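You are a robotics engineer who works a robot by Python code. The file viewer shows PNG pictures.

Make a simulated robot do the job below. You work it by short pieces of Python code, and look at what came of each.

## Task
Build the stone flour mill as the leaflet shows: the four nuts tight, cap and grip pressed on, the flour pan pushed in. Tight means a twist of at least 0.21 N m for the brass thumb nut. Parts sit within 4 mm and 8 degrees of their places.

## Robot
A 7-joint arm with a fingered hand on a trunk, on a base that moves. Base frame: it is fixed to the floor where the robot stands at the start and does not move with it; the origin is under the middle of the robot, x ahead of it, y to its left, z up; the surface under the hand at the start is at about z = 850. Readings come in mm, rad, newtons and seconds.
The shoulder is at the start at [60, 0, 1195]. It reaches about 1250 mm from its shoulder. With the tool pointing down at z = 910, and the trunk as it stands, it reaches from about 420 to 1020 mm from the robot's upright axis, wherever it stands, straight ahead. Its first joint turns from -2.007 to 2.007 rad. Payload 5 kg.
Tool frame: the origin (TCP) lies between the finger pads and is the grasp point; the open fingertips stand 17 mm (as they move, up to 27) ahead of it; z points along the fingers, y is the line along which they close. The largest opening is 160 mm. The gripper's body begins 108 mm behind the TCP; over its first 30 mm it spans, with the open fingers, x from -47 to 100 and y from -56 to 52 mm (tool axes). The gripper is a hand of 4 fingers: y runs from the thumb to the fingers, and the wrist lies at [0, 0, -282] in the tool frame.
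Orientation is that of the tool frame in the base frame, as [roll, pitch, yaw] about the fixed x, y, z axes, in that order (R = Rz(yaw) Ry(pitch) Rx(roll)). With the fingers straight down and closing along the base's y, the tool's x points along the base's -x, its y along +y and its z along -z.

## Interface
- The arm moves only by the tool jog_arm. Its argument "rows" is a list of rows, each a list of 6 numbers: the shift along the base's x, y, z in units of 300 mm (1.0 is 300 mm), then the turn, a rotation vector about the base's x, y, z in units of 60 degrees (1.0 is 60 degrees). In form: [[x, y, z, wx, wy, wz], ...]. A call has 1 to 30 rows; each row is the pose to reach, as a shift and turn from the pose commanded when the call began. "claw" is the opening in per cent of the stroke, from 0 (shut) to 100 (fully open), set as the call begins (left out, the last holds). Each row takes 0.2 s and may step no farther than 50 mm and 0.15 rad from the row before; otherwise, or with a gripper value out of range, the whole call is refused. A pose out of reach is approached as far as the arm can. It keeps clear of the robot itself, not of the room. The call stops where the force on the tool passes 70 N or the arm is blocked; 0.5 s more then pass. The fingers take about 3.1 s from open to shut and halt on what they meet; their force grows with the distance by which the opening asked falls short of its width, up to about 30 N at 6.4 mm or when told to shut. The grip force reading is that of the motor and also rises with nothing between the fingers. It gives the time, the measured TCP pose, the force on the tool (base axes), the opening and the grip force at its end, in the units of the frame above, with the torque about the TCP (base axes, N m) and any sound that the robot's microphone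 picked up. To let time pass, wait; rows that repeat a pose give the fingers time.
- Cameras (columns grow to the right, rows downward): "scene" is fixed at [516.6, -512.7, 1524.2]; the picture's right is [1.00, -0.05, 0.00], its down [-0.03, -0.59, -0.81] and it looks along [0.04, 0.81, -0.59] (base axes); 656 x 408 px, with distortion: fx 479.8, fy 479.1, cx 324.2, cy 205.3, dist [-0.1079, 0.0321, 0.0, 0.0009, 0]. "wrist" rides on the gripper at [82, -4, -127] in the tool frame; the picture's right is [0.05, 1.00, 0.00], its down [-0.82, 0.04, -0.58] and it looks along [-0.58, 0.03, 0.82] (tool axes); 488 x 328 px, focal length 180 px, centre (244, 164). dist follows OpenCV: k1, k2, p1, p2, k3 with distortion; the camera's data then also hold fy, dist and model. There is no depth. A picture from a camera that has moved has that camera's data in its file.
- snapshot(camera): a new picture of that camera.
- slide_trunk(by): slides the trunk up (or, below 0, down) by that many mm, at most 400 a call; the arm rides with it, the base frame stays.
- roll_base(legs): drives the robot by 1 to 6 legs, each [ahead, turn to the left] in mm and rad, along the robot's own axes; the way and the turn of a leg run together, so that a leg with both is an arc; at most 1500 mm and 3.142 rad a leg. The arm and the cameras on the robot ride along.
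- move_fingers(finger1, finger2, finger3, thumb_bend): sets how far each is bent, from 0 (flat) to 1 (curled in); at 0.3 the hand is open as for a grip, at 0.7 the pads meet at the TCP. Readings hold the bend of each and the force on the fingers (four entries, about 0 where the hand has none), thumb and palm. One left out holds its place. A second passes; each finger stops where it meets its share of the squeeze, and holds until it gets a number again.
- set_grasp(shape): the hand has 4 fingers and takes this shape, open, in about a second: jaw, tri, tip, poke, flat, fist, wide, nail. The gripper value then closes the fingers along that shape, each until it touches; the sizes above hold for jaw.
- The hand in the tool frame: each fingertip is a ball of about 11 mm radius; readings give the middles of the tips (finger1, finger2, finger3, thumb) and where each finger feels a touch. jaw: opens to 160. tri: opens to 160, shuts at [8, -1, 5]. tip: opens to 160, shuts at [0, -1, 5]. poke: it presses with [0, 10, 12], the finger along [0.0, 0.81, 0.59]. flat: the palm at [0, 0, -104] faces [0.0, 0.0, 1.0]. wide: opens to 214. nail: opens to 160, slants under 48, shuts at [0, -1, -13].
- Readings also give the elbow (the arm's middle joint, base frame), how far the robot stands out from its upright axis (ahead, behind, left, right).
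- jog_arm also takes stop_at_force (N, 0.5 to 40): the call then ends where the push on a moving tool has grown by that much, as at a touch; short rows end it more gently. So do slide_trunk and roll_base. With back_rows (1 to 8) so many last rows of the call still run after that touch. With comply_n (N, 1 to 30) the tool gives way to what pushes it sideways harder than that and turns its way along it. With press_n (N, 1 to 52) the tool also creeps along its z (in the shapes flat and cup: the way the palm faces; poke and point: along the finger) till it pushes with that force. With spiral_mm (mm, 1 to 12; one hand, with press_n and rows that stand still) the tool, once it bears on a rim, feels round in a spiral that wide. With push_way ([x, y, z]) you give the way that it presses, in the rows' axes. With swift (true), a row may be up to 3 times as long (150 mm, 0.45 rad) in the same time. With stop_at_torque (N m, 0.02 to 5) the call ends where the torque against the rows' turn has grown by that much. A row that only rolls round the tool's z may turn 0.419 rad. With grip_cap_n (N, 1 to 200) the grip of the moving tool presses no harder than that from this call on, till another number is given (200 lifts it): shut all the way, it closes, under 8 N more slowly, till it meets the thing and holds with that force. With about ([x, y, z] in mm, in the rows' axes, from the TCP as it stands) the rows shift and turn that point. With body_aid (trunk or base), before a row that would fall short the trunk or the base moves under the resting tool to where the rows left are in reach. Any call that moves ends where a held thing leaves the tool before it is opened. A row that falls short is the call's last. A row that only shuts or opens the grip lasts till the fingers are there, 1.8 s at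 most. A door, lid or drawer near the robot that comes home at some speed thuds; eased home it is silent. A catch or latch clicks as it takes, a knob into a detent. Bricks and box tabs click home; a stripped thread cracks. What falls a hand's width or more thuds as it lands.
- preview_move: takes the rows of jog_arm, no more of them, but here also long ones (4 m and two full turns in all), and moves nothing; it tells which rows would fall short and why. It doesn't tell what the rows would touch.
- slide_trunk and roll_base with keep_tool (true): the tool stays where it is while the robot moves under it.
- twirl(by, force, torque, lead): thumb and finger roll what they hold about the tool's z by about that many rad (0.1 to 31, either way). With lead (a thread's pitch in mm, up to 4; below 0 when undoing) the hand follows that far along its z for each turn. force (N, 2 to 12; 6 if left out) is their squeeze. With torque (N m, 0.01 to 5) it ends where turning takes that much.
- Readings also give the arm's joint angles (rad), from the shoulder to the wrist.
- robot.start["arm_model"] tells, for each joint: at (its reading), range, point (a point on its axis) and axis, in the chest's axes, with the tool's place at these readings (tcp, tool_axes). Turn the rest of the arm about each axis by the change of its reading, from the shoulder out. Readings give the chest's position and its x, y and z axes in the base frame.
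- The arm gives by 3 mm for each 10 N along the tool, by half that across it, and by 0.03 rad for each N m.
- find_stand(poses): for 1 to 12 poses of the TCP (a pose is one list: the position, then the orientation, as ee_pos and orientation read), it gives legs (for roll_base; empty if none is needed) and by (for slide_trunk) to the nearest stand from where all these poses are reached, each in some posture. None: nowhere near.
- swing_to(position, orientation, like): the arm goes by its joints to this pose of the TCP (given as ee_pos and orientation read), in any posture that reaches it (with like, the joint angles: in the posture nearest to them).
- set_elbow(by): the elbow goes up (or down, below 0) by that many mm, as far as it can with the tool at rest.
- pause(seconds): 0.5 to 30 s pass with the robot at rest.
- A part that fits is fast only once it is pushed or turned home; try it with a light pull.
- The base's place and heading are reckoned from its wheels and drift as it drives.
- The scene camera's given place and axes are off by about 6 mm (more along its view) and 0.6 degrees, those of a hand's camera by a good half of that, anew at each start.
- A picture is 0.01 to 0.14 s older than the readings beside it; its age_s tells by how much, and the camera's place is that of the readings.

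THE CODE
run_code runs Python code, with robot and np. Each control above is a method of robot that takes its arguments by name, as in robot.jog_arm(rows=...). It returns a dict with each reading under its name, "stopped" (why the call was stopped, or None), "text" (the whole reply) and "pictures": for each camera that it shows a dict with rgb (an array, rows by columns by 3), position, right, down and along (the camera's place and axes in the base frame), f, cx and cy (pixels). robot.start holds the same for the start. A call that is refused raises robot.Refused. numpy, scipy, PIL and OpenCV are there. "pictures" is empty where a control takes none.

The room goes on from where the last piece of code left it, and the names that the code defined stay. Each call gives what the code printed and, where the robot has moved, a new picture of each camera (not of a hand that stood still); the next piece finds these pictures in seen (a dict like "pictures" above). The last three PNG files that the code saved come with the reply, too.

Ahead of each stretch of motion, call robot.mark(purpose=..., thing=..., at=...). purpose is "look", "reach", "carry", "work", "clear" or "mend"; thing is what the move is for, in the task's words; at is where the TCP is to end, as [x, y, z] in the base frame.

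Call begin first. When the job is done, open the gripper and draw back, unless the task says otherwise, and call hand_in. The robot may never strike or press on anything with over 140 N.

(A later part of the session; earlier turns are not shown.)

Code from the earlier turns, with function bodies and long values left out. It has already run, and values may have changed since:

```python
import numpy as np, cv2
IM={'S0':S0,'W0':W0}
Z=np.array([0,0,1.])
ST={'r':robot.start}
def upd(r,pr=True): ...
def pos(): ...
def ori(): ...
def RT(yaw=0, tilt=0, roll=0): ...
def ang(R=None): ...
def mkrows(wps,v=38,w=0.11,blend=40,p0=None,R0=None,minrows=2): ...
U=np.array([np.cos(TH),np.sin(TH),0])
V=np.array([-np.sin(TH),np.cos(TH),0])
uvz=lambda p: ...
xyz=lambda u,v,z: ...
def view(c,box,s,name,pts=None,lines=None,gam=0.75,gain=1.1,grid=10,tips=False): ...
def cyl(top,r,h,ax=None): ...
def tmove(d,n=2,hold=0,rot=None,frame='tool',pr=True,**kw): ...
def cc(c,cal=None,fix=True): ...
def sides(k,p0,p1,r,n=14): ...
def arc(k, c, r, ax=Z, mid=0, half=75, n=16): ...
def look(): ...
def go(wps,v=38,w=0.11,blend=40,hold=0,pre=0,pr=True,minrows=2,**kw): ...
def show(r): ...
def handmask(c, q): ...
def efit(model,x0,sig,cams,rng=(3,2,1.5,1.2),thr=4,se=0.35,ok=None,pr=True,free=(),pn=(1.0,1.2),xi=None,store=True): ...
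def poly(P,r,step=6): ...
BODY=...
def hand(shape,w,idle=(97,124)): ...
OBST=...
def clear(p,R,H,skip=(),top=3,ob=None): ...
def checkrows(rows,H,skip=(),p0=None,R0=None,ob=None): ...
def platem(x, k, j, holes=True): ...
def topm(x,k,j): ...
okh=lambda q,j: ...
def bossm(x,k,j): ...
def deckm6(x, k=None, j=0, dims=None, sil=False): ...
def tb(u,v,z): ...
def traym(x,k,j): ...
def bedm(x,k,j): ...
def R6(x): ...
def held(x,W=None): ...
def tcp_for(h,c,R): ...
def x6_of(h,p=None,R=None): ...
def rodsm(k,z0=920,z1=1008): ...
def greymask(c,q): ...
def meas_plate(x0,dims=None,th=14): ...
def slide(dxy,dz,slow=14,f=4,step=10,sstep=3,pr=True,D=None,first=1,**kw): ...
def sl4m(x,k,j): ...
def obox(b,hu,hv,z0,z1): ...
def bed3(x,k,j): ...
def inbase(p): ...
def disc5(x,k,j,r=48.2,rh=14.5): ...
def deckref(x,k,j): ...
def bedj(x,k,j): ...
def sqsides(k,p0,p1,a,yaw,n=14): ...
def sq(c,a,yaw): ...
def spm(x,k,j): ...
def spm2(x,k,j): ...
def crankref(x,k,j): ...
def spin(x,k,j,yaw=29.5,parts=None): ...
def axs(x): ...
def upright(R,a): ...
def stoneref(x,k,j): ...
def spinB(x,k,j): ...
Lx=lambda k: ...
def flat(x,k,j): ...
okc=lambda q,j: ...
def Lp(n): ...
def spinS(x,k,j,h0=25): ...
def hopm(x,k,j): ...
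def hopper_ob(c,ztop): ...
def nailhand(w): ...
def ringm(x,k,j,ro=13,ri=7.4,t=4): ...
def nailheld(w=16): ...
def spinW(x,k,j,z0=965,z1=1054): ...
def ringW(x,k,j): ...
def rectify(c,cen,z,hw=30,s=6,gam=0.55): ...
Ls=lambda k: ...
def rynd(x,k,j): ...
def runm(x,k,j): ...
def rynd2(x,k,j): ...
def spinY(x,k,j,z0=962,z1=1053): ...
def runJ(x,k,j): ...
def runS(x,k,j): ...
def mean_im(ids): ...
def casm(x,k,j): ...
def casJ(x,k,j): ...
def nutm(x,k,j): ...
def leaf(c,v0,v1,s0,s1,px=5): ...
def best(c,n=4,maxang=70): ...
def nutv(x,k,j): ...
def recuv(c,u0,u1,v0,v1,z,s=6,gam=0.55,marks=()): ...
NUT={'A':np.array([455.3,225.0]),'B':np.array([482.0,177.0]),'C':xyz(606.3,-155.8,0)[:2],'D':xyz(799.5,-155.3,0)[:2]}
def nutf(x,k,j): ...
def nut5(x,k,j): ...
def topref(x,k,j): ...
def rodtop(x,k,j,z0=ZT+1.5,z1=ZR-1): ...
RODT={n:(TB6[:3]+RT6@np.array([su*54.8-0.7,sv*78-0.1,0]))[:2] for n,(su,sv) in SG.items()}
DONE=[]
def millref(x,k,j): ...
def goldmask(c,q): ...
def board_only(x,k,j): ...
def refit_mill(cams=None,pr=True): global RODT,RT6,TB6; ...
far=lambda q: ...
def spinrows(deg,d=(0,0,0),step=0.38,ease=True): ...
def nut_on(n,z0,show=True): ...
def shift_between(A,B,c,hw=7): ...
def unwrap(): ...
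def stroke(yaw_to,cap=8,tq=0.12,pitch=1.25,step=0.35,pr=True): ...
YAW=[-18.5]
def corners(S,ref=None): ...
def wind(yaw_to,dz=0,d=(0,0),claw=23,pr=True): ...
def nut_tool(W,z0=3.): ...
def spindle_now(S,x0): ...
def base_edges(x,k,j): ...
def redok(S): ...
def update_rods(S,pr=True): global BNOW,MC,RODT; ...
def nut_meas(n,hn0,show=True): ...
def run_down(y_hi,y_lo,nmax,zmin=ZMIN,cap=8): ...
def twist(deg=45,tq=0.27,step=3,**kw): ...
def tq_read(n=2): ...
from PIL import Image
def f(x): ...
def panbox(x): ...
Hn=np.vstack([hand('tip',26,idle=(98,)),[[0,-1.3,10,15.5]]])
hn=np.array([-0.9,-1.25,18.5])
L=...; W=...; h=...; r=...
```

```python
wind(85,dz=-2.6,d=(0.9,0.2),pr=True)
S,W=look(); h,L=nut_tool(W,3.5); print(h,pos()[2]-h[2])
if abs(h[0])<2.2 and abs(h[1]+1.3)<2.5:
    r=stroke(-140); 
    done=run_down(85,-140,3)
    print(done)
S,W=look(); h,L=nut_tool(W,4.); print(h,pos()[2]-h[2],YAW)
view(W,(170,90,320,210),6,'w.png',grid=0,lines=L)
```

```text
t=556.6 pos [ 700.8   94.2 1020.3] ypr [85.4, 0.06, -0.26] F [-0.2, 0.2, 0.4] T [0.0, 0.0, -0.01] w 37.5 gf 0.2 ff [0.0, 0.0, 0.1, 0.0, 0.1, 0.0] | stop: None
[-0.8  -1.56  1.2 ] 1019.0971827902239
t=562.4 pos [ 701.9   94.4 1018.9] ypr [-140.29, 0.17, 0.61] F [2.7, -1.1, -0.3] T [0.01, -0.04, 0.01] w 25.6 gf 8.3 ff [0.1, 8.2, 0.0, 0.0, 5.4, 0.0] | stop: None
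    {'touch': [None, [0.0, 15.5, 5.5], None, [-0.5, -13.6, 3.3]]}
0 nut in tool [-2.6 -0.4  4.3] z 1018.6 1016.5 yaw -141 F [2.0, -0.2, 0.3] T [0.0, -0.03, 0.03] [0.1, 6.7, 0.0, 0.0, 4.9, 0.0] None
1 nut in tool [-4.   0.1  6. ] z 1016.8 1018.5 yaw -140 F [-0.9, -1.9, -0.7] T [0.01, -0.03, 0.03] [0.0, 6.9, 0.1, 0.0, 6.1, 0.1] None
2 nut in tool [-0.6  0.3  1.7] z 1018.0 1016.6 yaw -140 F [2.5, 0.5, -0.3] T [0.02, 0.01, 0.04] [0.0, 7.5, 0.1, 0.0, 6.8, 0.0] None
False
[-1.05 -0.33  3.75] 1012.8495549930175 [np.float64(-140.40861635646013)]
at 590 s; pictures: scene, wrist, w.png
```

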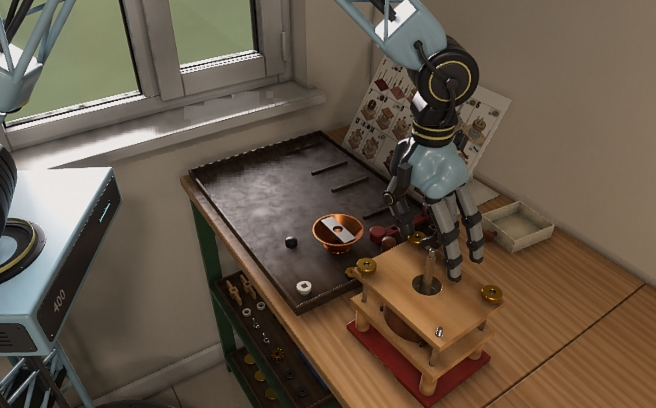

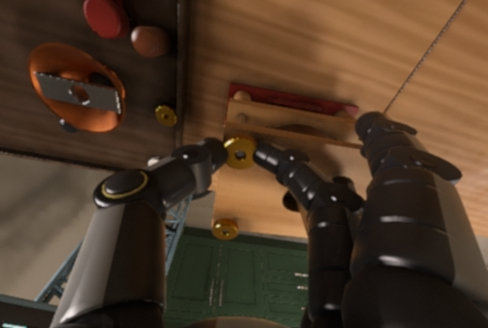

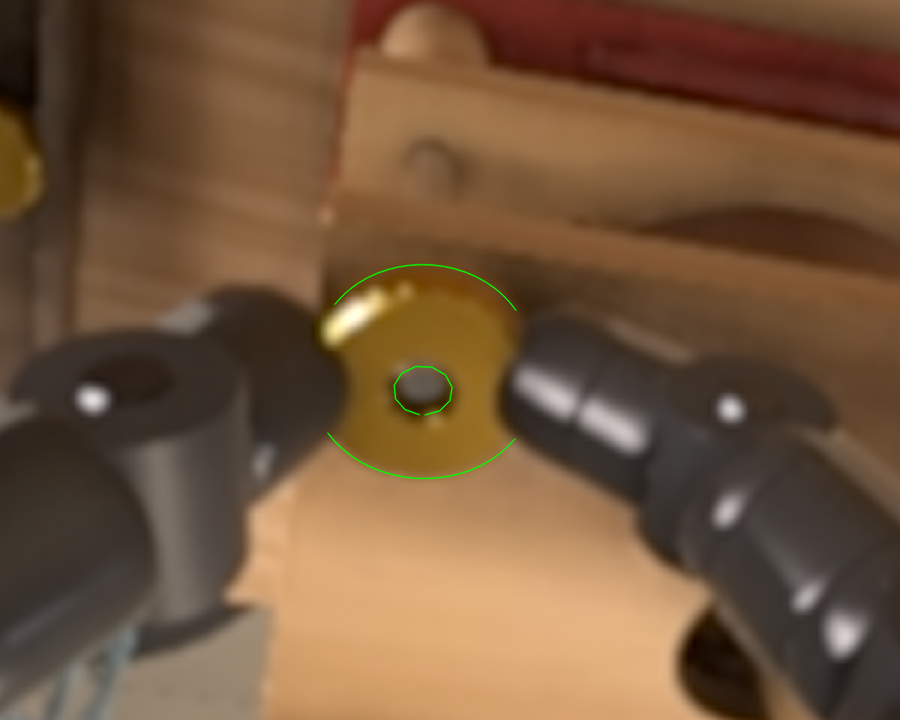

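```python
done=run_down(85,-140,2)
print(done)
S,W=look(); h,L=nut_tool(W,4.); print(h,pos()[2]-h[2],YAW); show(ST['r'])
view(W,(170,90,320,210),6,'w.png',grid=0,lines=L)
print(corners(S))
```

```text
0 nut in tool [ 0.6 -1.2  3.3] z 1019.0 1019.1 yaw -140 F [-0.6, -0.6, 2.1] T [-0.01, 0.02, 0.02] [0.0, 7.6, 0.0, 0.1, 7.3, 0.0] None
1 nut in tool [-0.4 -0.7  6. ] z 1017.5 1018.2 yaw -140 F [-1.5, -0.2, -0.1] T [-0.01, 0.05, 0.11] [0.0, 7.2, 0.0, 0.0, 7.9, 0.0] None
True
[ 0.45 -0.62  6.29] 1011.9145419406967 [np.float64(-140.1794332384078)]
t=607.8 pos [ 700.2   92.1 1018.2] ypr [-140.18, -0.74, -0.03] F [-1.5, -0.2, -0.1] T [-0.01, 0.05, 0.11] w 25.5 gf 8.0 ff [0.0, 7.2, 0.0, 0.0, 7.9, 0.0] | stop: None
    {'touch': [None, [1.4, 15.3, 6.0], None, [0.7, -15.1, 5.6]]}
{'FR': [9.47, 4.46], 'NR': [-0.19, 0.46]}
at 608 s; pictures: scene, wrist, w.png
```

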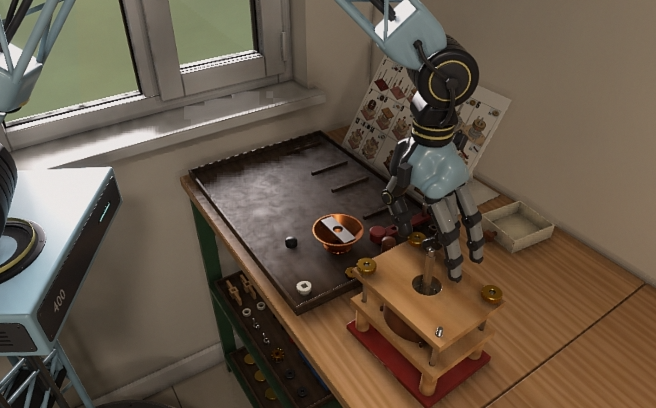

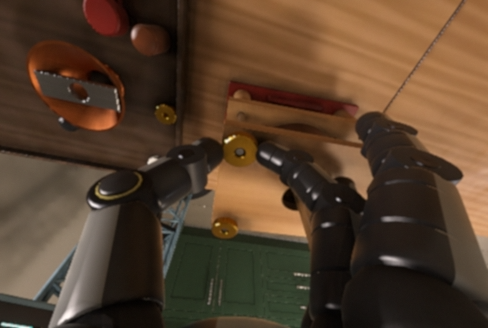

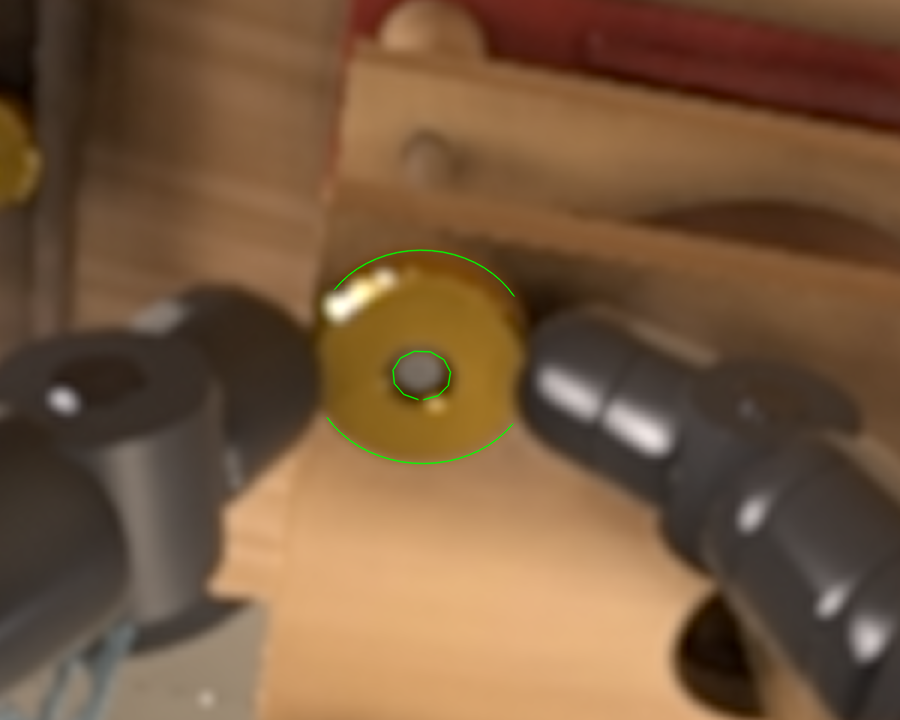

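```python
OBST['nFL']=('c',np.array([700.8,94.5]),15.2,997,1012); DONE[:]=['NL','FR','FL']
RC=RT(-56); pC=np.r_[NUT['C'],914]+V*1.5
robot.mark(purpose='reach',thing='brass thumb nut',at=list(np.r_[NUT['C'],877]))
p0=pos()
rows=[[0]*6]*2+mkrows([(p0+[0,0,30],ori()),(np.array([655,150,1045.]),RT(-95)),(pC+[0,0,75],RT(-58)),(pC,RC)],v=28,w=0.14,blend=[14,45,40])
print(len(rows),checkrows(rows,hand('tip',38,idle=(98,124)),skip=('nFL','rFL','board','casing')),checkrows(rows[6:],hand('tip',38,idle=(124,))))
r=upd(robot.jog_arm(rows=rows,claw=23)); YAW[0]=-56; unwrap()
S,W=look()
x=efit(nutf,[*NUT['C'],875],[3,3,0.3],[W],ok=lambda q,j:handmask(W,q)); print(uvz(x), ori().T@(x-pos()))
Image.fromarray(recuv(W,560,740,-200,-100,874,s=5)).save('a.png')
view(W,(0,0,488,328),2,'w.png',grid=0,lines=cyl([682.1,219.7,908],13,47))
```

```text
18 [(4.2, 17, 'grip', [30, 98, 4]), (6.3, 16, 'grip', [30, 98, 4]), (15.9, 0, 'nFR', [-30, 124, -14])] [(17.5, 0, 'nFL', [0, 30, 6]), (19.9, 1, 'nFL', [0, 30, 6]), (21.4, 10, 'hopper', [0, 30, 6])]
t=612.7 pos [606.1 167.8 914.2] ypr [-56.01, 0.52, 0.09] F [-1.6, -0.4, 0.0] T [0.0, 0.0, -0.01] w 36.0 gf 0.0 ff [0.0, 0.1, 0.1, 0.0, 0.1, 0.0] | stop: None
fit [604.34 165.04 875.06] sd [0.17 0.19 0.29] n 50 mad 0.23 []
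[ 607.26 -153.95  875.06] [-1.66 -3.06 39.12]
at 613 s; pictures: scene, wrist, a.png, w.png
```

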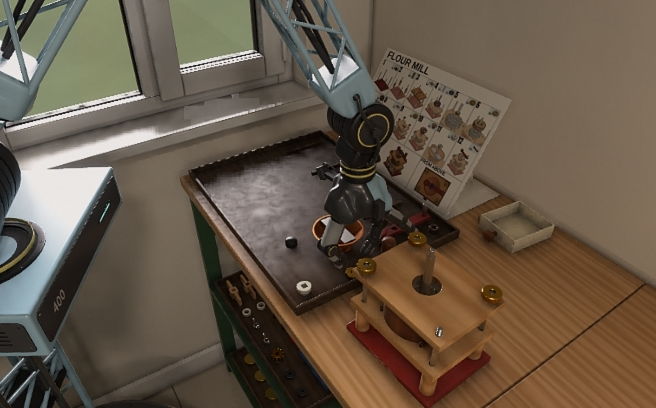

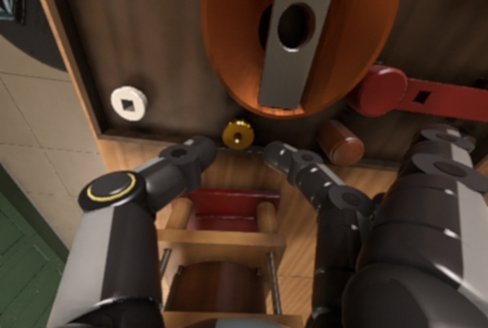

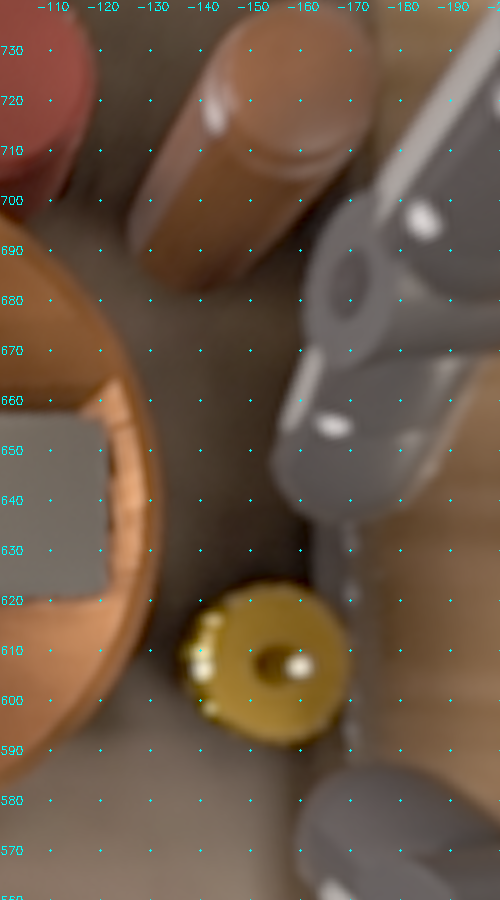

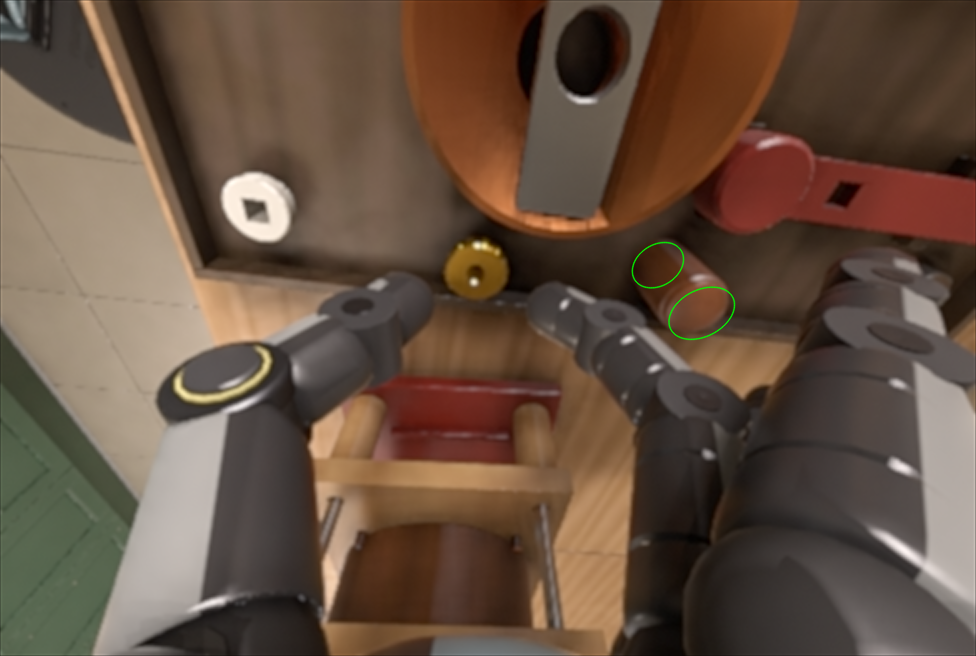

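```python
WC=W; WD0=IM['WD0']
def wtm(x,k,j):
    c=np.array(x[:3]); return [arc(k,c,x[3],Z,180,85,24),arc(k,c,x[3],Z,0,70,14)]
WT=efit(wtm,[666.3,266,892.4,18],[3,3,2,2],[WC,WD0],rng=(4,2.5,1.5,1.2)); print(uvz(WT[:3]))
def grm(x,k,j): 
    return sides(k,[x[0],x[1],864],[x[0],x[1],x[2]-6],x[3],14)+[arc(k,np.array([x[0],x[1],860.]),x[3],Z,0,60,10)]
GB=efit(grm,[682.1,219.7,908,13],[3,3,0.1,1],[WC,WD0],rng=(4,2.5,1.5,1.2)); print(uvz(GB[:3]))
xD0=efit(nutf,[*NUT['C'],875],[3,3,0.3],[WC,WD0],ok=lambda q,j:np.ones(len(q),bool)); print(uvz(xD0))
a=view(WC,(300,50,440,180),6,None,grid=0,lines=wtm(WT,cc(WC),0)+grm(GB,cc(WC),0))
b=view(WD0,(70,40,210,170),6,None,grid=0,lines=wtm(WT,cc(WD0),0)+grm(GB,cc(WD0),0))
Image.fromarray(np.hstack([a,b])).save('w.png')
```

```text
fit [667.4  266.69 890.18  17.9 ] sd [0.08 0.09 0.13 0.08] n 66 mad 0.18 []
[712.2  -96.53 890.18]
fit [682.02 219.76 908.    14.27] sd [0.11 0.1  0.1  0.07] n 64 mad 0.15 []
[ 701.82 -144.57  908.  ]
fit [604.89 164.52 874.38] sd [0.12 0.16 0.15] n 96 mad 0.28 []
[ 607.48 -154.67  874.38]
at 613 s; pictures: w.png
```

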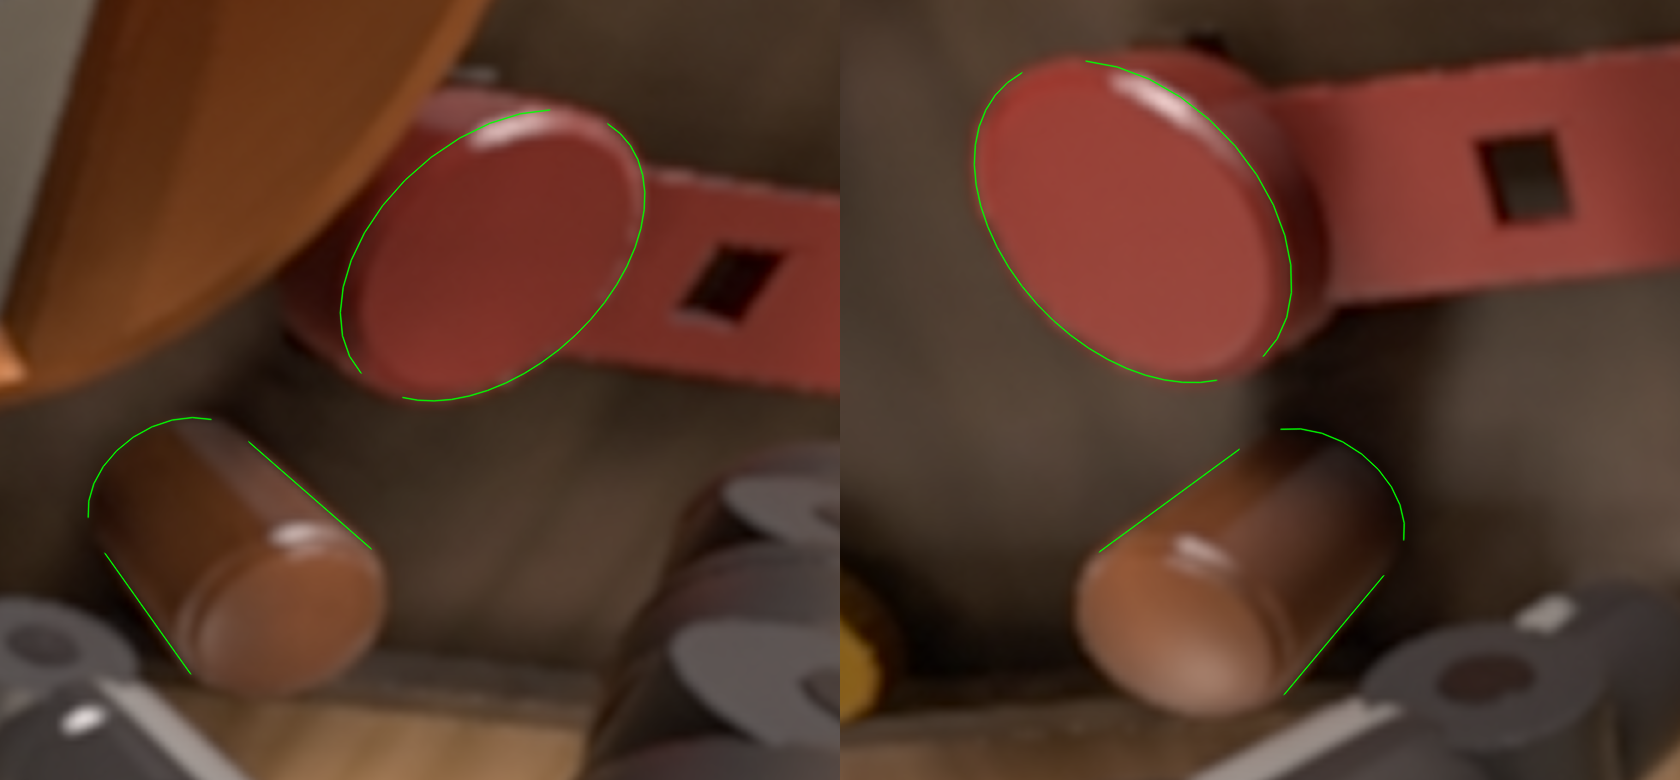

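```python
OBST['crankwt']=('c',WT[:2].copy(),18.3,860,891.5); OBST['grip']=('c',GB[:2].copy(),14.3,860,905)
def idle(x,s):
    A=np.array([(x,38,-108),(x,75,-66),(x,98,-35),(x,124,-14)],float); B=np.array([(x,38,-108),(x,73.5,-54),(x,90,-20),(x,98,4)],float)
    P=A+(B-A)*s; P[3,2]+=2.5*4*s*(1-s)*0.5
    return poly(P[0:2],13)+poly(P[1:3],12)+poly(P[2:4],10.3)
def tiph(w,s):
    ty=w/2+11
    H=list(BODY)+poly([(0,38,-108),(0,50+0.24*ty,-54)],13)+poly([(0,50+0.24*ty,-54),(0,24+0.72*ty,-18)],12)+poly([(0,24+0.72*ty,-18),(0,ty-0.5,6.3)],10)
    H+=poly([(0,-40,-108),(0,-(55+0.3*ty),-56)],16)+poly([(0,-(55+0.3*ty),-56),(0,-(21+0.75*ty),-18)],14)+poly([(0,-(21+0.75*ty),-18),(0,-ty-2.6,4.2)],12.5)
    return np.array(H+idle(30,s)+idle(-30,s))
nc=xyz(607.3,-155.2,0)
for roll in (0,-2,2):
  for yw in (-60.5,-59,-58,-57,-56):
    for dv in (0.5,1.2):
        R=RT(yw,0,roll); p=nc+V*dv-R@np.array([0,-0.5,0]); p[2]=877+0.6*abs(roll)
        c0=clear(p,R,tiph(37,0),skip=('nutC','tray','table'),top=3)
        c1=clear(p,R,tiph(26,0.35),skip=('nutC','tray','table'),top=1)
        c2=clear(p+U*6+Z*10,R,tiph(26,0.6),skip=('nutC','tray','table'),top=1)
        if roll!=-2 or yw==-58: print(roll,yw,dv,[c[:2] for c in c0],c1[0][:2],c2[0][:2])
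```

```text
0 -60.5 0.5 [(-2.8, 'grip'), (3.3, 'crankwt'), (3.8, 'twR')] (-6.1, 'grip') (-2.2, 'grip')
0 -60.5 1.2 [(-2.3, 'grip'), (2.7, 'crankwt'), (4.5, 'twR')] (-5.5, 'grip') (-1.6, 'grip')
0 -59 0.5 [(-1.1, 'grip'), (0.4, 'crankwt'), (3.0, 'twR')] (-3.7, 'grip') (-1.7, 'crankwt')
0 -59 1.2 [(-0.6, 'grip'), (-0.1, 'crankwt'), (3.7, 'twR')] (-3.6, 'crankwt') (-2.3, 'crankwt')
0 -58 0.5 [(-1.4, 'crankwt'), (0.2, 'grip'), (2.4, 'twR')] (-4.9, 'crankwt') (-3.6, 'crankwt')
0 -58 1.2 [(-1.9, 'crankwt'), (0.8, 'grip'), (3.1, 'twR')] (-5.5, 'crankwt') (-4.3, 'crankwt')
0 -57 0.5 [(-3.1, 'crankwt'), (1.6, 'grip'), (1.9, 'twR')] (-6.8, 'crankwt') (-5.6, 'crankwt')
0 -57 1.2 [(-3.5, 'crankwt'), (2.2, 'grip'), (2.5, 'crank')] (-7.5, 'crankwt') (-6.3, 'crankwt')
0 -56 0.5 [(-4.5, 'crankwt'), (1.3, 'twR'), (2.1, 'crank')] (-8.8, 'crankwt') (-7.6, 'crankwt')
0 -56 1.2 [(-4.8, 'crankwt'), (1.9, 'crank'), (2.0, 'twR')] (-9.5, 'crankwt') (-8.2, 'crankwt')
-2 -58 0.5 [(1.3, 'crankwt'), (2.4, 'twR'), (2.8, 'grip')] (-4.2, 'crankwt') (-3.2, 'crankwt')
-2 -58 1.2 [(0.8, 'crankwt'), (3.1, 'twR'), (3.4, 'grip')] (-4.8, 'crankwt') (-3.8, 'crankwt')
2 -60.5 0.5 [(-4.2, 'grip'), (2.8, 'crankwt'), (3.8, 'twR')] (-6.3, 'grip') (-3.2, 'grip')
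2 -60.5 1.2 [(-3.6, 'grip'), (2.2, 'crankwt'), (4.5, 'twR')] (-5.6, 'grip') (-2.7, 'grip')
2 -59 0.5 [(-2.2, 'grip'), (-0.2, 'crankwt'), (2.6, 'crank')] (-3.9, 'grip') (-2.2, 'crankwt')
2 -59 1.2 [(-1.6, 'grip'), (-0.9, 'crankwt'), (2.1, 'crank')] (-3.8, 'crankwt') (-2.8, 'crankwt')
2 -58 0.5 [(-2.3, 'crankwt'), (-0.8, 'grip'), (1.2, 'crank')] (-4.9, 'crankwt') (-3.9, 'crankwt')
2 -58 1.2 [(-2.9, 'crankwt'), (-0.1, 'grip'), (0.7, 'crank')] (-5.6, 'crankwt') (-4.4, 'crankwt')
2 -57 0.5 [(-4.3, 'crankwt'), (-0.1, 'crank'), (0.7, 'grip')] (-6.8, 'crankwt') (-5.6, 'crankwt')
2 -57 1.2 [(-4.9, 'crankwt'), (-0.4, 'crank'), (1.4, 'grip')] (-7.5, 'crankwt') (-6.3, 'crankwt')
2 -56 0.5 [(-6.3, 'crankwt'), (-0.9, 'crank'), (1.4, 'twR')] (-8.8, 'crankwt') (-7.6, 'crankwt')
2 -56 1.2 [(-6.8, 'crankwt'), (-1.1, 'crank'), (2.1, 'twR')] (-9.5, 'crankwt') (-8.2, 'crankwt')
at 613 s; pictures: none, as the robot has not moved
```

```python
traj=[(0,0,0,36),(1.5,0,0.05,28),(5,0,0.2,26),(10,5,0.4,26),(16,15,0.6,26),(22,30,0.8,26),(25,48,1,26)]
for roll in (-2,-3):
  for yw in (-60.5,-59.5,-58.5):
    for dv in (0.5,1.2):
        R=RT(yw,0,roll); p=nc+V*dv-R@np.array([0,-2.0,4]); p[2]=877+0.6*abs(roll)
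        out=[clear(p+U*a+Z*b,R,tiph(w,s),skip=('nutC','tray','table'),top=2) for a,b,s,w in traj]
        print(roll,yw,dv,[c[:2] for c in out[0]],[(o[0][0],o[0][1][:6]) for o in out[1:]])
print(ST['r']['fingertips'],ST['r']['bend'])
```

```text
-2 -60.5 0.5 [(0.3, 'grip'), (3.8, 'twR')] [(0.1, 'grip'), (-1.0, 'grip'), (1.5, 'grip'), (7.1, 'grip'), (14.1, 'grip'), (19.9, 'grip')]
-2 -60.5 1.2 [(0.8, 'grip'), (4.5, 'twR')] [(0.6, 'grip'), (-0.6, 'grip'), (1.9, 'grip'), (7.6, 'grip'), (14.5, 'grip'), (20.2, 'grip')]
-2 -59.5 0.5 [(1.4, 'grip'), (3.3, 'twR')] [(1.3, 'grip'), (-0.0, 'grip'), (2.3, 'grip'), (6.6, 'crankw'), (14.5, 'crankw'), (20.3, 'grip')]
-2 -59.5 1.2 [(1.9, 'grip'), (4.0, 'twR')] [(1.7, 'grip'), (0.4, 'grip'), (2.7, 'grip'), (6.1, 'crankw'), (14.1, 'crankw'), (20.6, 'grip')]
-2 -58.5 0.5 [(2.6, 'grip'), (2.8, 'twR')] [(2.3, 'grip'), (0.7, 'crankw'), (1.8, 'crankw'), (4.9, 'crankw'), (13.4, 'crankw'), (20.7, 'grip')]
-2 -58.5 1.2 [(2.5, 'crankwt'), (3.2, 'grip')] [(2.0, 'crankw'), (0.2, 'crankw'), (1.3, 'crankw'), (4.5, 'crankw'), (13.1, 'crankw'), (21.0, 'grip')]
-3 -60.5 0.5 [(1.7, 'grip'), (3.8, 'twR')] [(1.4, 'grip'), (0.5, 'grip'), (2.7, 'grip'), (8.3, 'grip'), (14.7, 'grip'), (21.5, 'grip')]
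-3 -60.5 1.2 [(2.1, 'grip'), (4.5, 'twR')] [(1.8, 'grip'), (1.0, 'grip'), (3.2, 'grip'), (8.6, 'grip'), (15.1, 'grip'), (21.7, 'grip')]
-3 -59.5 0.5 [(2.7, 'grip'), (3.3, 'twR')] [(2.4, 'grip'), (1.5, 'grip'), (3.6, 'grip'), (7.7, 'crankw'), (15.2, 'grip'), (21.8, 'grip')]
-3 -59.5 1.2 [(3.2, 'grip'), (4.0, 'twR')] [(2.9, 'grip'), (2.0, 'grip'), (4.0, 'crankw'), (7.3, 'crankw'), (15.6, 'grip'), (22.1, 'grip')]
-3 -58.5 0.5 [(2.8, 'twR'), (3.8, 'grip')] [(2.9, 'twR'), (2.2, 'crankw'), (2.7, 'crankw'), (6.2, 'crankw'), (15.3, 'crankw'), (22.3, 'grip')]
-3 -58.5 1.2 [(3.5, 'twR'), (3.6, 'crankwt')] [(3.2, 'crankw'), (1.7, 'crankw'), (2.2, 'crankw'), (5.8, 'crankw'), (15.0, 'crankw'), (22.6, 'grip')]
[[30.2, 123.6, -14.1], [0.2, 29.0, 6.2], [-30.1, 123.4, -15.1], [0.4, -30.5, 4.4]] [0.01, 0.61, 0.02, 0.61]
at 613 s; pictures: none, as the robot has not moved
```

```python
nc=xyz(607.4,-154.8,0)
RC=RT(-59,0,-2.5); pCf=nc+V*0.5-RC@np.array([0,-2.0,4]); pCf[2]=878.5
d=pCf-pos(); d[2]=896-pos()[2]; print(d)
r=go([(pos()+d*[0.7,0.7,0.4],RC),(pos()+d*[0.75,0.75,1],RC)],v=8,blend=4)
S,W=look()
x=efit(nutf,[*nc[:2],874.4],[3,3,0.2],[W],ok=lambda q,j:handmask(W,q)); print(uvz(x), uvz(pos()), uvz(pCf))
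WT2=efit(wtm,WT,[3,3,0.05,0.05],[W],ok=lambda q,j:handmask(W,q)); GB2=efit(grm,GB,[3,3,0.05,0.05],[W],ok=lambda q,j:handmask(W,q)); print(uvz(WT2[:3]),uvz(GB2[:3]))
print(r['fingertips'])
view(W,(160,40,488,240),4,'w.png',grid=0,lines=nutf(x,cc(W),0)+wtm(WT2,cc(W),0)+grm(GB2,cc(W),0),tips=True)
```

```text
[  0.1   -2.06 -18.2 ]
t=614.1 pos [604.4 163.9 895.5] ypr [-58.99, -0.06, 2.44] F [-0.2, 0.7, -0.4] T [0.03, -0.05, 0.01] w 36.0 gf 0.1 ff [0.1, 0.0, 0.0, 0.0, 0.0, 0.0] | stop: None
fit [603.77 164.5  874.45] sd [0.15 0.17 0.2 ] n 49 mad 0.23 []
[ 606.5  -154.14  874.45] [ 606.75 -154.97  895.5 ] [ 609.22 -154.25  878.5 ]
fit [666.92 265.77 890.18  17.9 ] sd [0.15 0.1  0.05 0.04] n 26 mad 0.13 []
fit [681.65 219.04 908.    14.27] sd [0.32 0.09 0.05 0.05] n 34 mad 0.13 []
[711.33 -97.09 890.18] [ 701.14 -145.01  908.  ]
[[30.2, 123.6, -14.1], [0.2, 29.0, 6.2], [-30.1, 123.4, -15.1], [0.4, -30.5, 4.4]]
at 614 s; pictures: scene, wrist, w.png
```

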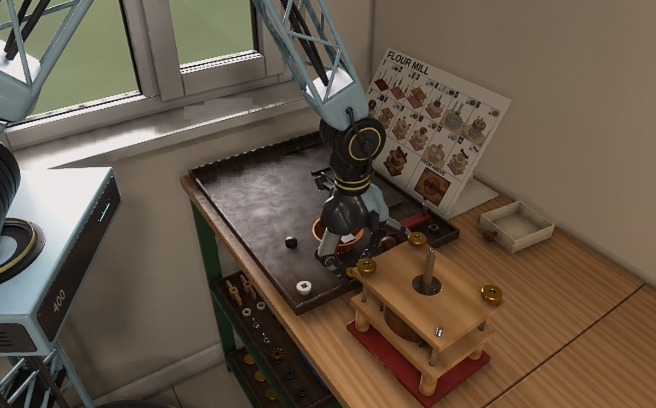

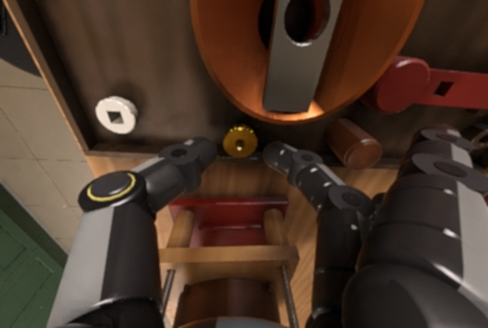

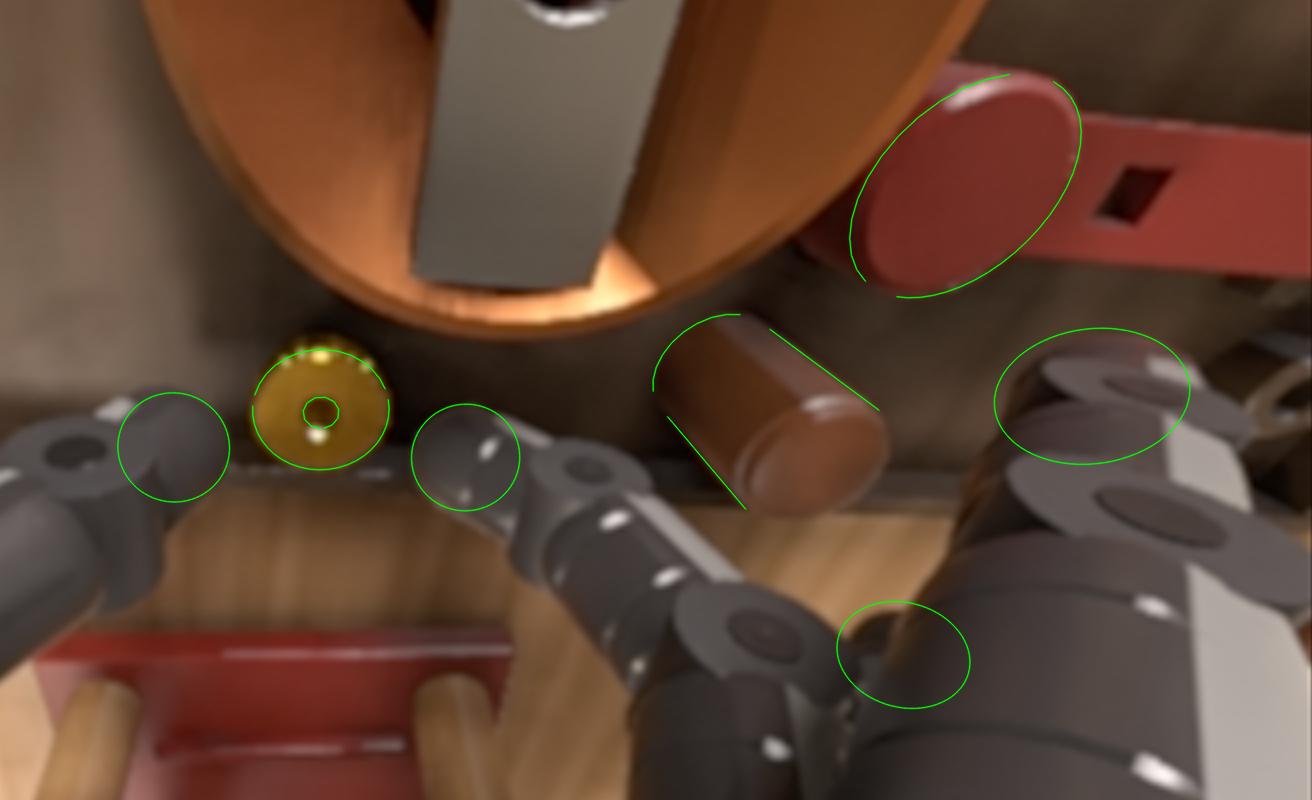

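```python
d=U*0.3+V*0.5
r=slide(d[:2],pos()[2]-877.5,slow=20,f=2,sstep=4,first=2)
S,W=look()
x=efit(nutf,x,[3,3,0.2],[W],ok=lambda q,j:handmask(W,q)); print(uvz(x),uvz(pos()), ori().T@(x-pos()))
GB2=efit(grm,GB,[3,3,0.05,0.05],[W],ok=lambda q,j:handmask(W,q)); print(uvz(GB2[:3]))
view(W,(160,40,488,240),4,'w.png',grid=0,lines=nutf(x,cc(W),0)+grm(GB2,cc(W),0))
```

```text
t=616.1 pos [607.1 164.7 878.4] ypr [-58.99, -0.06, 2.44] F [0.6, -1.2, 0.5] T [-0.02, 0.0, 0.02] w 36.0 gf 0.1 ff [0.0, 0.1, 0.0, 0.0, 0.9, 0.0] | stop: stopped in row 5: the force on the tool changed by as much as was asked; the commanded pose now lies on the row's line, as far along as the tool got
    {'touch': [None, None, None, [1.6, -35.3, 18.8]]}
fit [605.26 164.18 874.47] sd [0.16 0.17 0.2 ] n 43 mad 0.25 []
[ 607.64 -155.15  874.47] [ 609.5 -155.6  878.4] [ 0.51 -2.01  3.84]
fit [683.03 219.15 908.    14.27] sd [0.31 0.09 0.05 0.05] n 33 mad 0.1 []
[ 702.39 -145.6   908.  ]
at 616 s; pictures: scene, wrist, w.png
```

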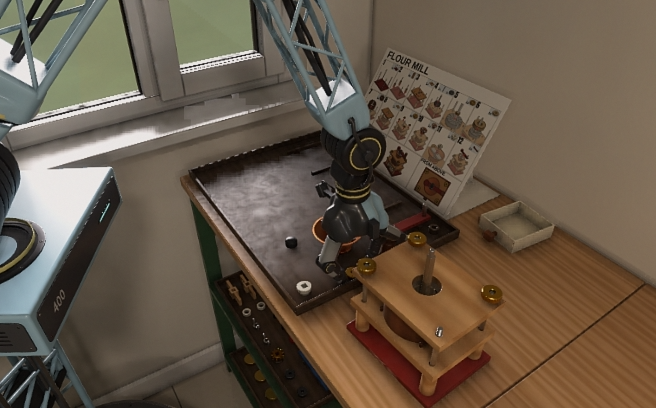

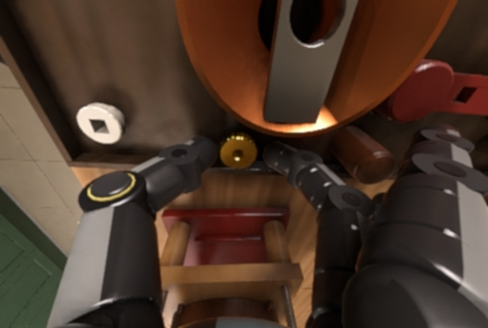

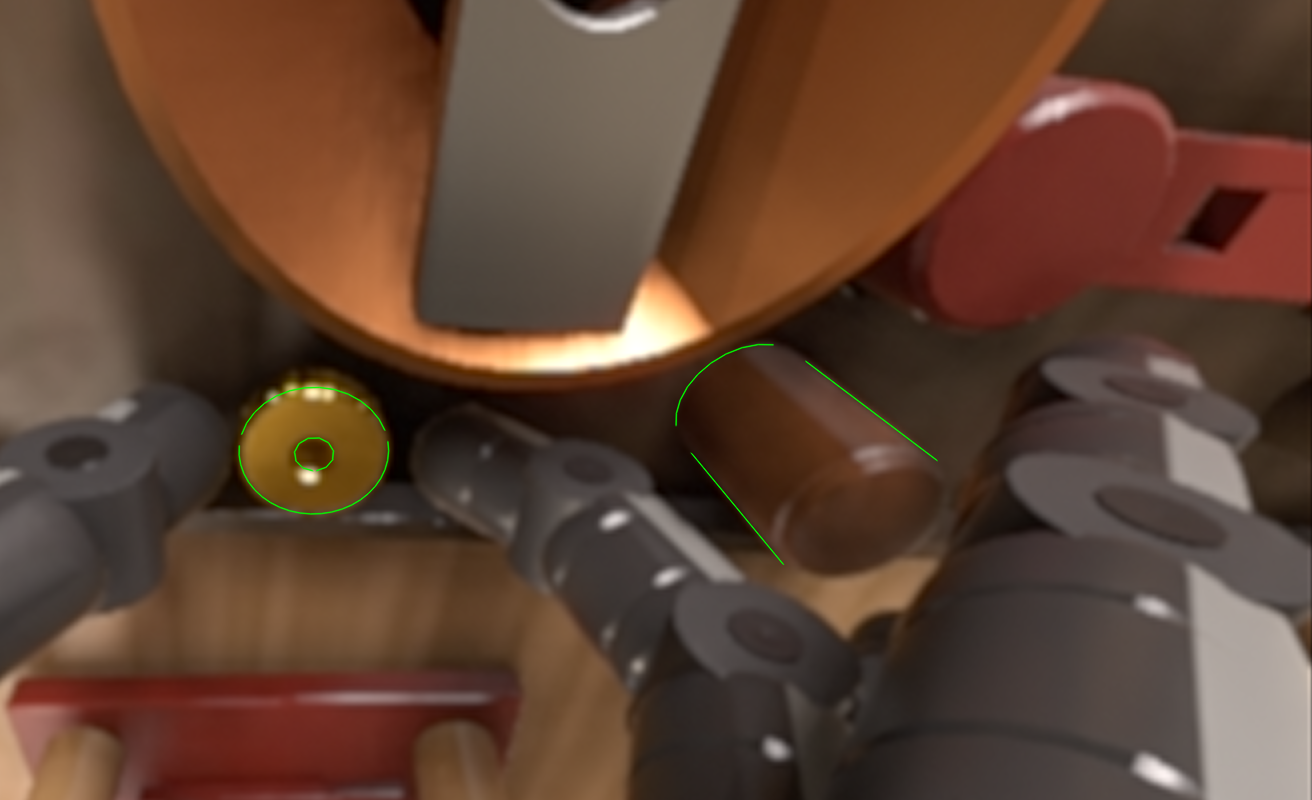

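```python
robot.mark(purpose='carry',thing='brass thumb nut',at=list(np.r_[RODT['NR'],1022]))
tr=[(0,0.5,0),(0.5,0.7,0),(2.5,0.7,0),(6,0.7,0.3),(11,0.8,5),(17,1,16),(22,1,32),(25,0,50),(26,-2,62)]
rows=[list((U*a+V*b+Z*c)/300)+[0,0,0] for a,b,c in tr]
r=upd(robot.jog_arm(rows=rows,claw=0,grip_cap_n=10))
print(r['fingertips'])
S,W=look()
h,L=nut_tool(W,4.); print(h)
GB2=efit(grm,GB,[3,3,0.05,0.05],[W],ok=lambda q,j:handmask(W,q)); print(uvz(GB2[:3]))
view(W,(160,40,488,240),4,'w.png',grid=0,lines=L+grm(GB2,cc(W),0))
```

```text
t=619.4 pos [627.2 178.6 941. ] ypr [-58.99, -0.06, 2.44] F [0.3, -0.4, 0.7] T [-0.02, 0.02, -0.03] w 23.8 gf 9.9 ff [0.1, 8.5, 0.0, 0.0, 8.4, 0.0] | stop: None
    {'touch': [None, [0.3, 14.6, 6.8], None, [0.3, -15.7, 5.0]]}
[[30.1, 99.4, 2.8], [0.2, 20.9, 5.5], [-29.4, 94.8, 5.0], [0.0, -25.0, 4.1]]
[-0.62 -1.12  4.38]
fit [681.78 220.03 908.    14.29] sd [0.45 0.14 0.05 0.05] n 32 mad 0.21 []
[ 701.74 -144.22  908.  ]
at 619 s; pictures: scene, wrist, w.png
```

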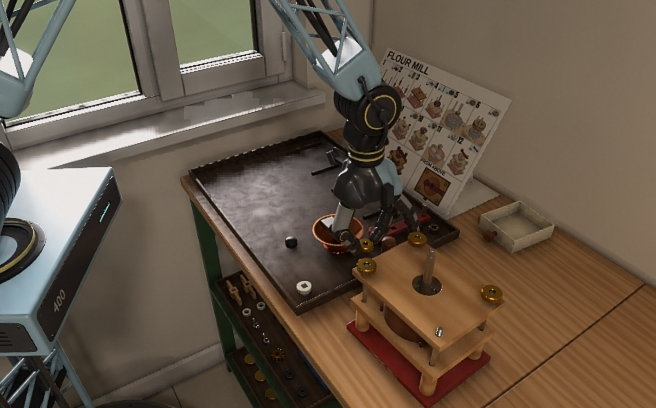

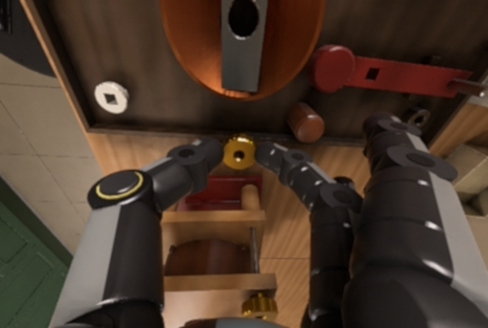

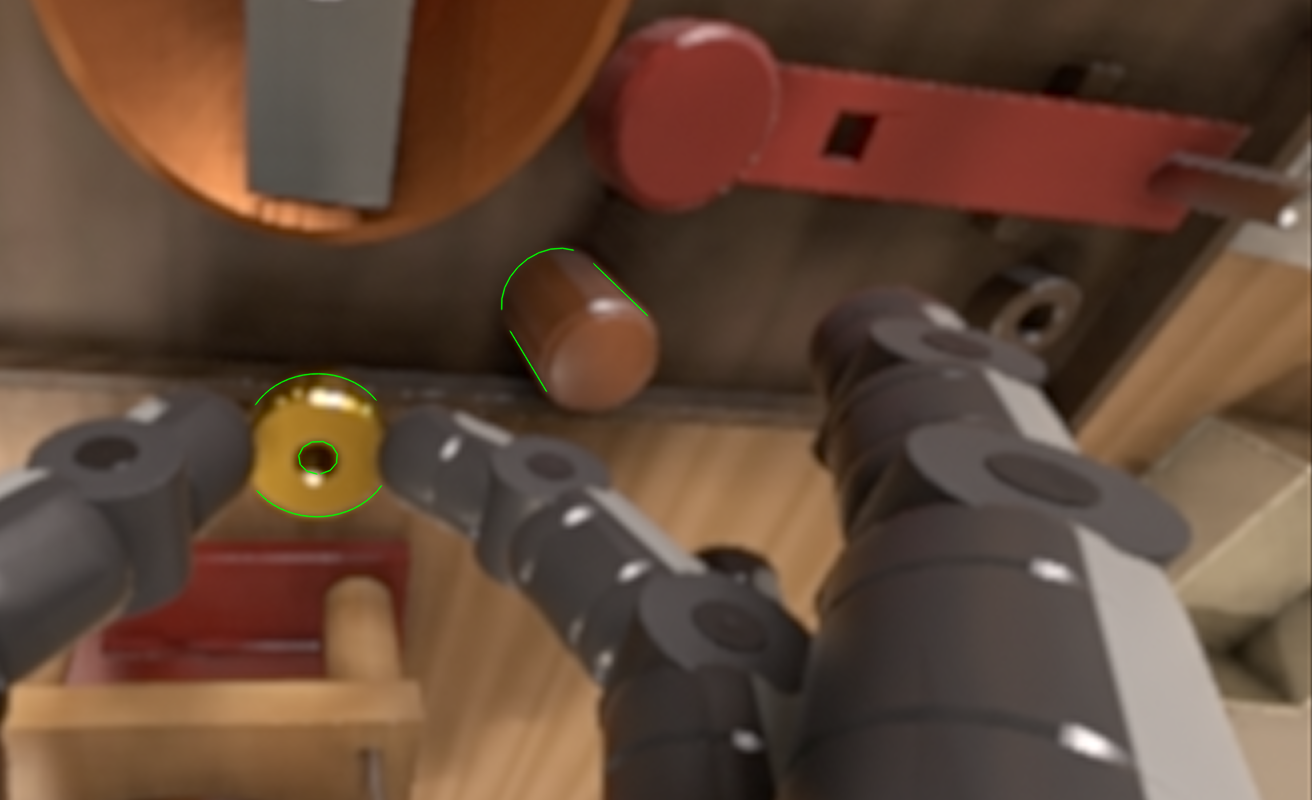

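```python
OBST.pop('nutC',None)
R1=RT(-95,0,-1.0); hn=np.array([-0.6,-1.15,18.6])
tgt=np.r_[RODT['NR'],1016.5]-R1@hn
wps=[(np.array([632,170,1100.]),RT(-66,0,-2)),(np.array([685,-92,1118.]),RT(-93,0,-1)),(tgt,R1)]
rows=mkrows(wps,v=36,w=0.12,blend=[90,50])
print(len(rows),checkrows(rows,Hn,skip=('rNR','board','casing')),checkrows(rows[:-3],Hn))
print([(y,clear(np.r_[RODT['NR'],1017.8],RT(y),hand('tip',38,idle=(98,124)),skip=('rNR','board','casing'),top=1)[0][:2]) for y in (-85,-90,-95,-100,-170,-180,-190,-270,-300,-310,-320)])
if checkrows(rows[:-3],Hn)[0][0]>8:
    r=upd(robot.jog_arm(rows=rows)); YAW[0]=-95; unwrap(); print(r["joints allow a turn about the tool's z of"])
    S,W=look(); y5,d,hn2=nut_meas('NR',hn)
```

```text
15 [(20.6, 14, 'nFR', [30, 98, 4]), (23.0, 9, 'spindle', [0, -1, 10]), (26.5, 13, 'nFR', [30, 98, 4])] [(23.0, 9, 'spindle', [0, -1, 10]), (28.4, 8, 'spindle', [0, -1, 10]), (28.5, 0, 'hopper', [0, -1, 10])]
[(-85, (-4.6, 'nFR')), (-90, (4.0, 'nFR')), (-95, (12.9, 'nFR')), (-100, (21.8, 'nFR')), (-170, (6.0, 'spindle')), (-180, (3.4, 'spindle')), (-190, (7.0, 'spindle')), (-270, (51.8, 'nFR')), (-300, (24.3, 'nNL')), (-310, (13.9, 'nNL')), (-320, (7.0, 'spindle'))]
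t=622.9 pos [ 696.1 -101.1 1033.9] ypr [-94.69, 0.0, 1.07] F [-0.7, -0.9, -0.3] T [-0.02, -0.03, -0.02] w 23.8 gf 10.0 ff [0.0, 8.1, 0.1, 0.1, 8.1, 0.1] | stop: None
    {'touch': [None, [1.0, 14.6, 8.5], None, [0.1, -14.7, 7.0]]}
[4.014, -3.84]
fit [0.] sd [1.] n 31 mad 0.14 [[-0.19, 0.17, -1.52]]
fit [ 694.74 -101.72 1027.59    0.09   -4.19    7.4 ] sd [0.17 0.3  0.46 2.73 1.84 0.26] n 52 mad 0.18 []
bottom [ 694.74 -101.36 1013.39] to go [-0.9  5.5] in tool [-0.53 -1.49 18.96]
at 623 s; pictures: scene, wrist, w.png
```

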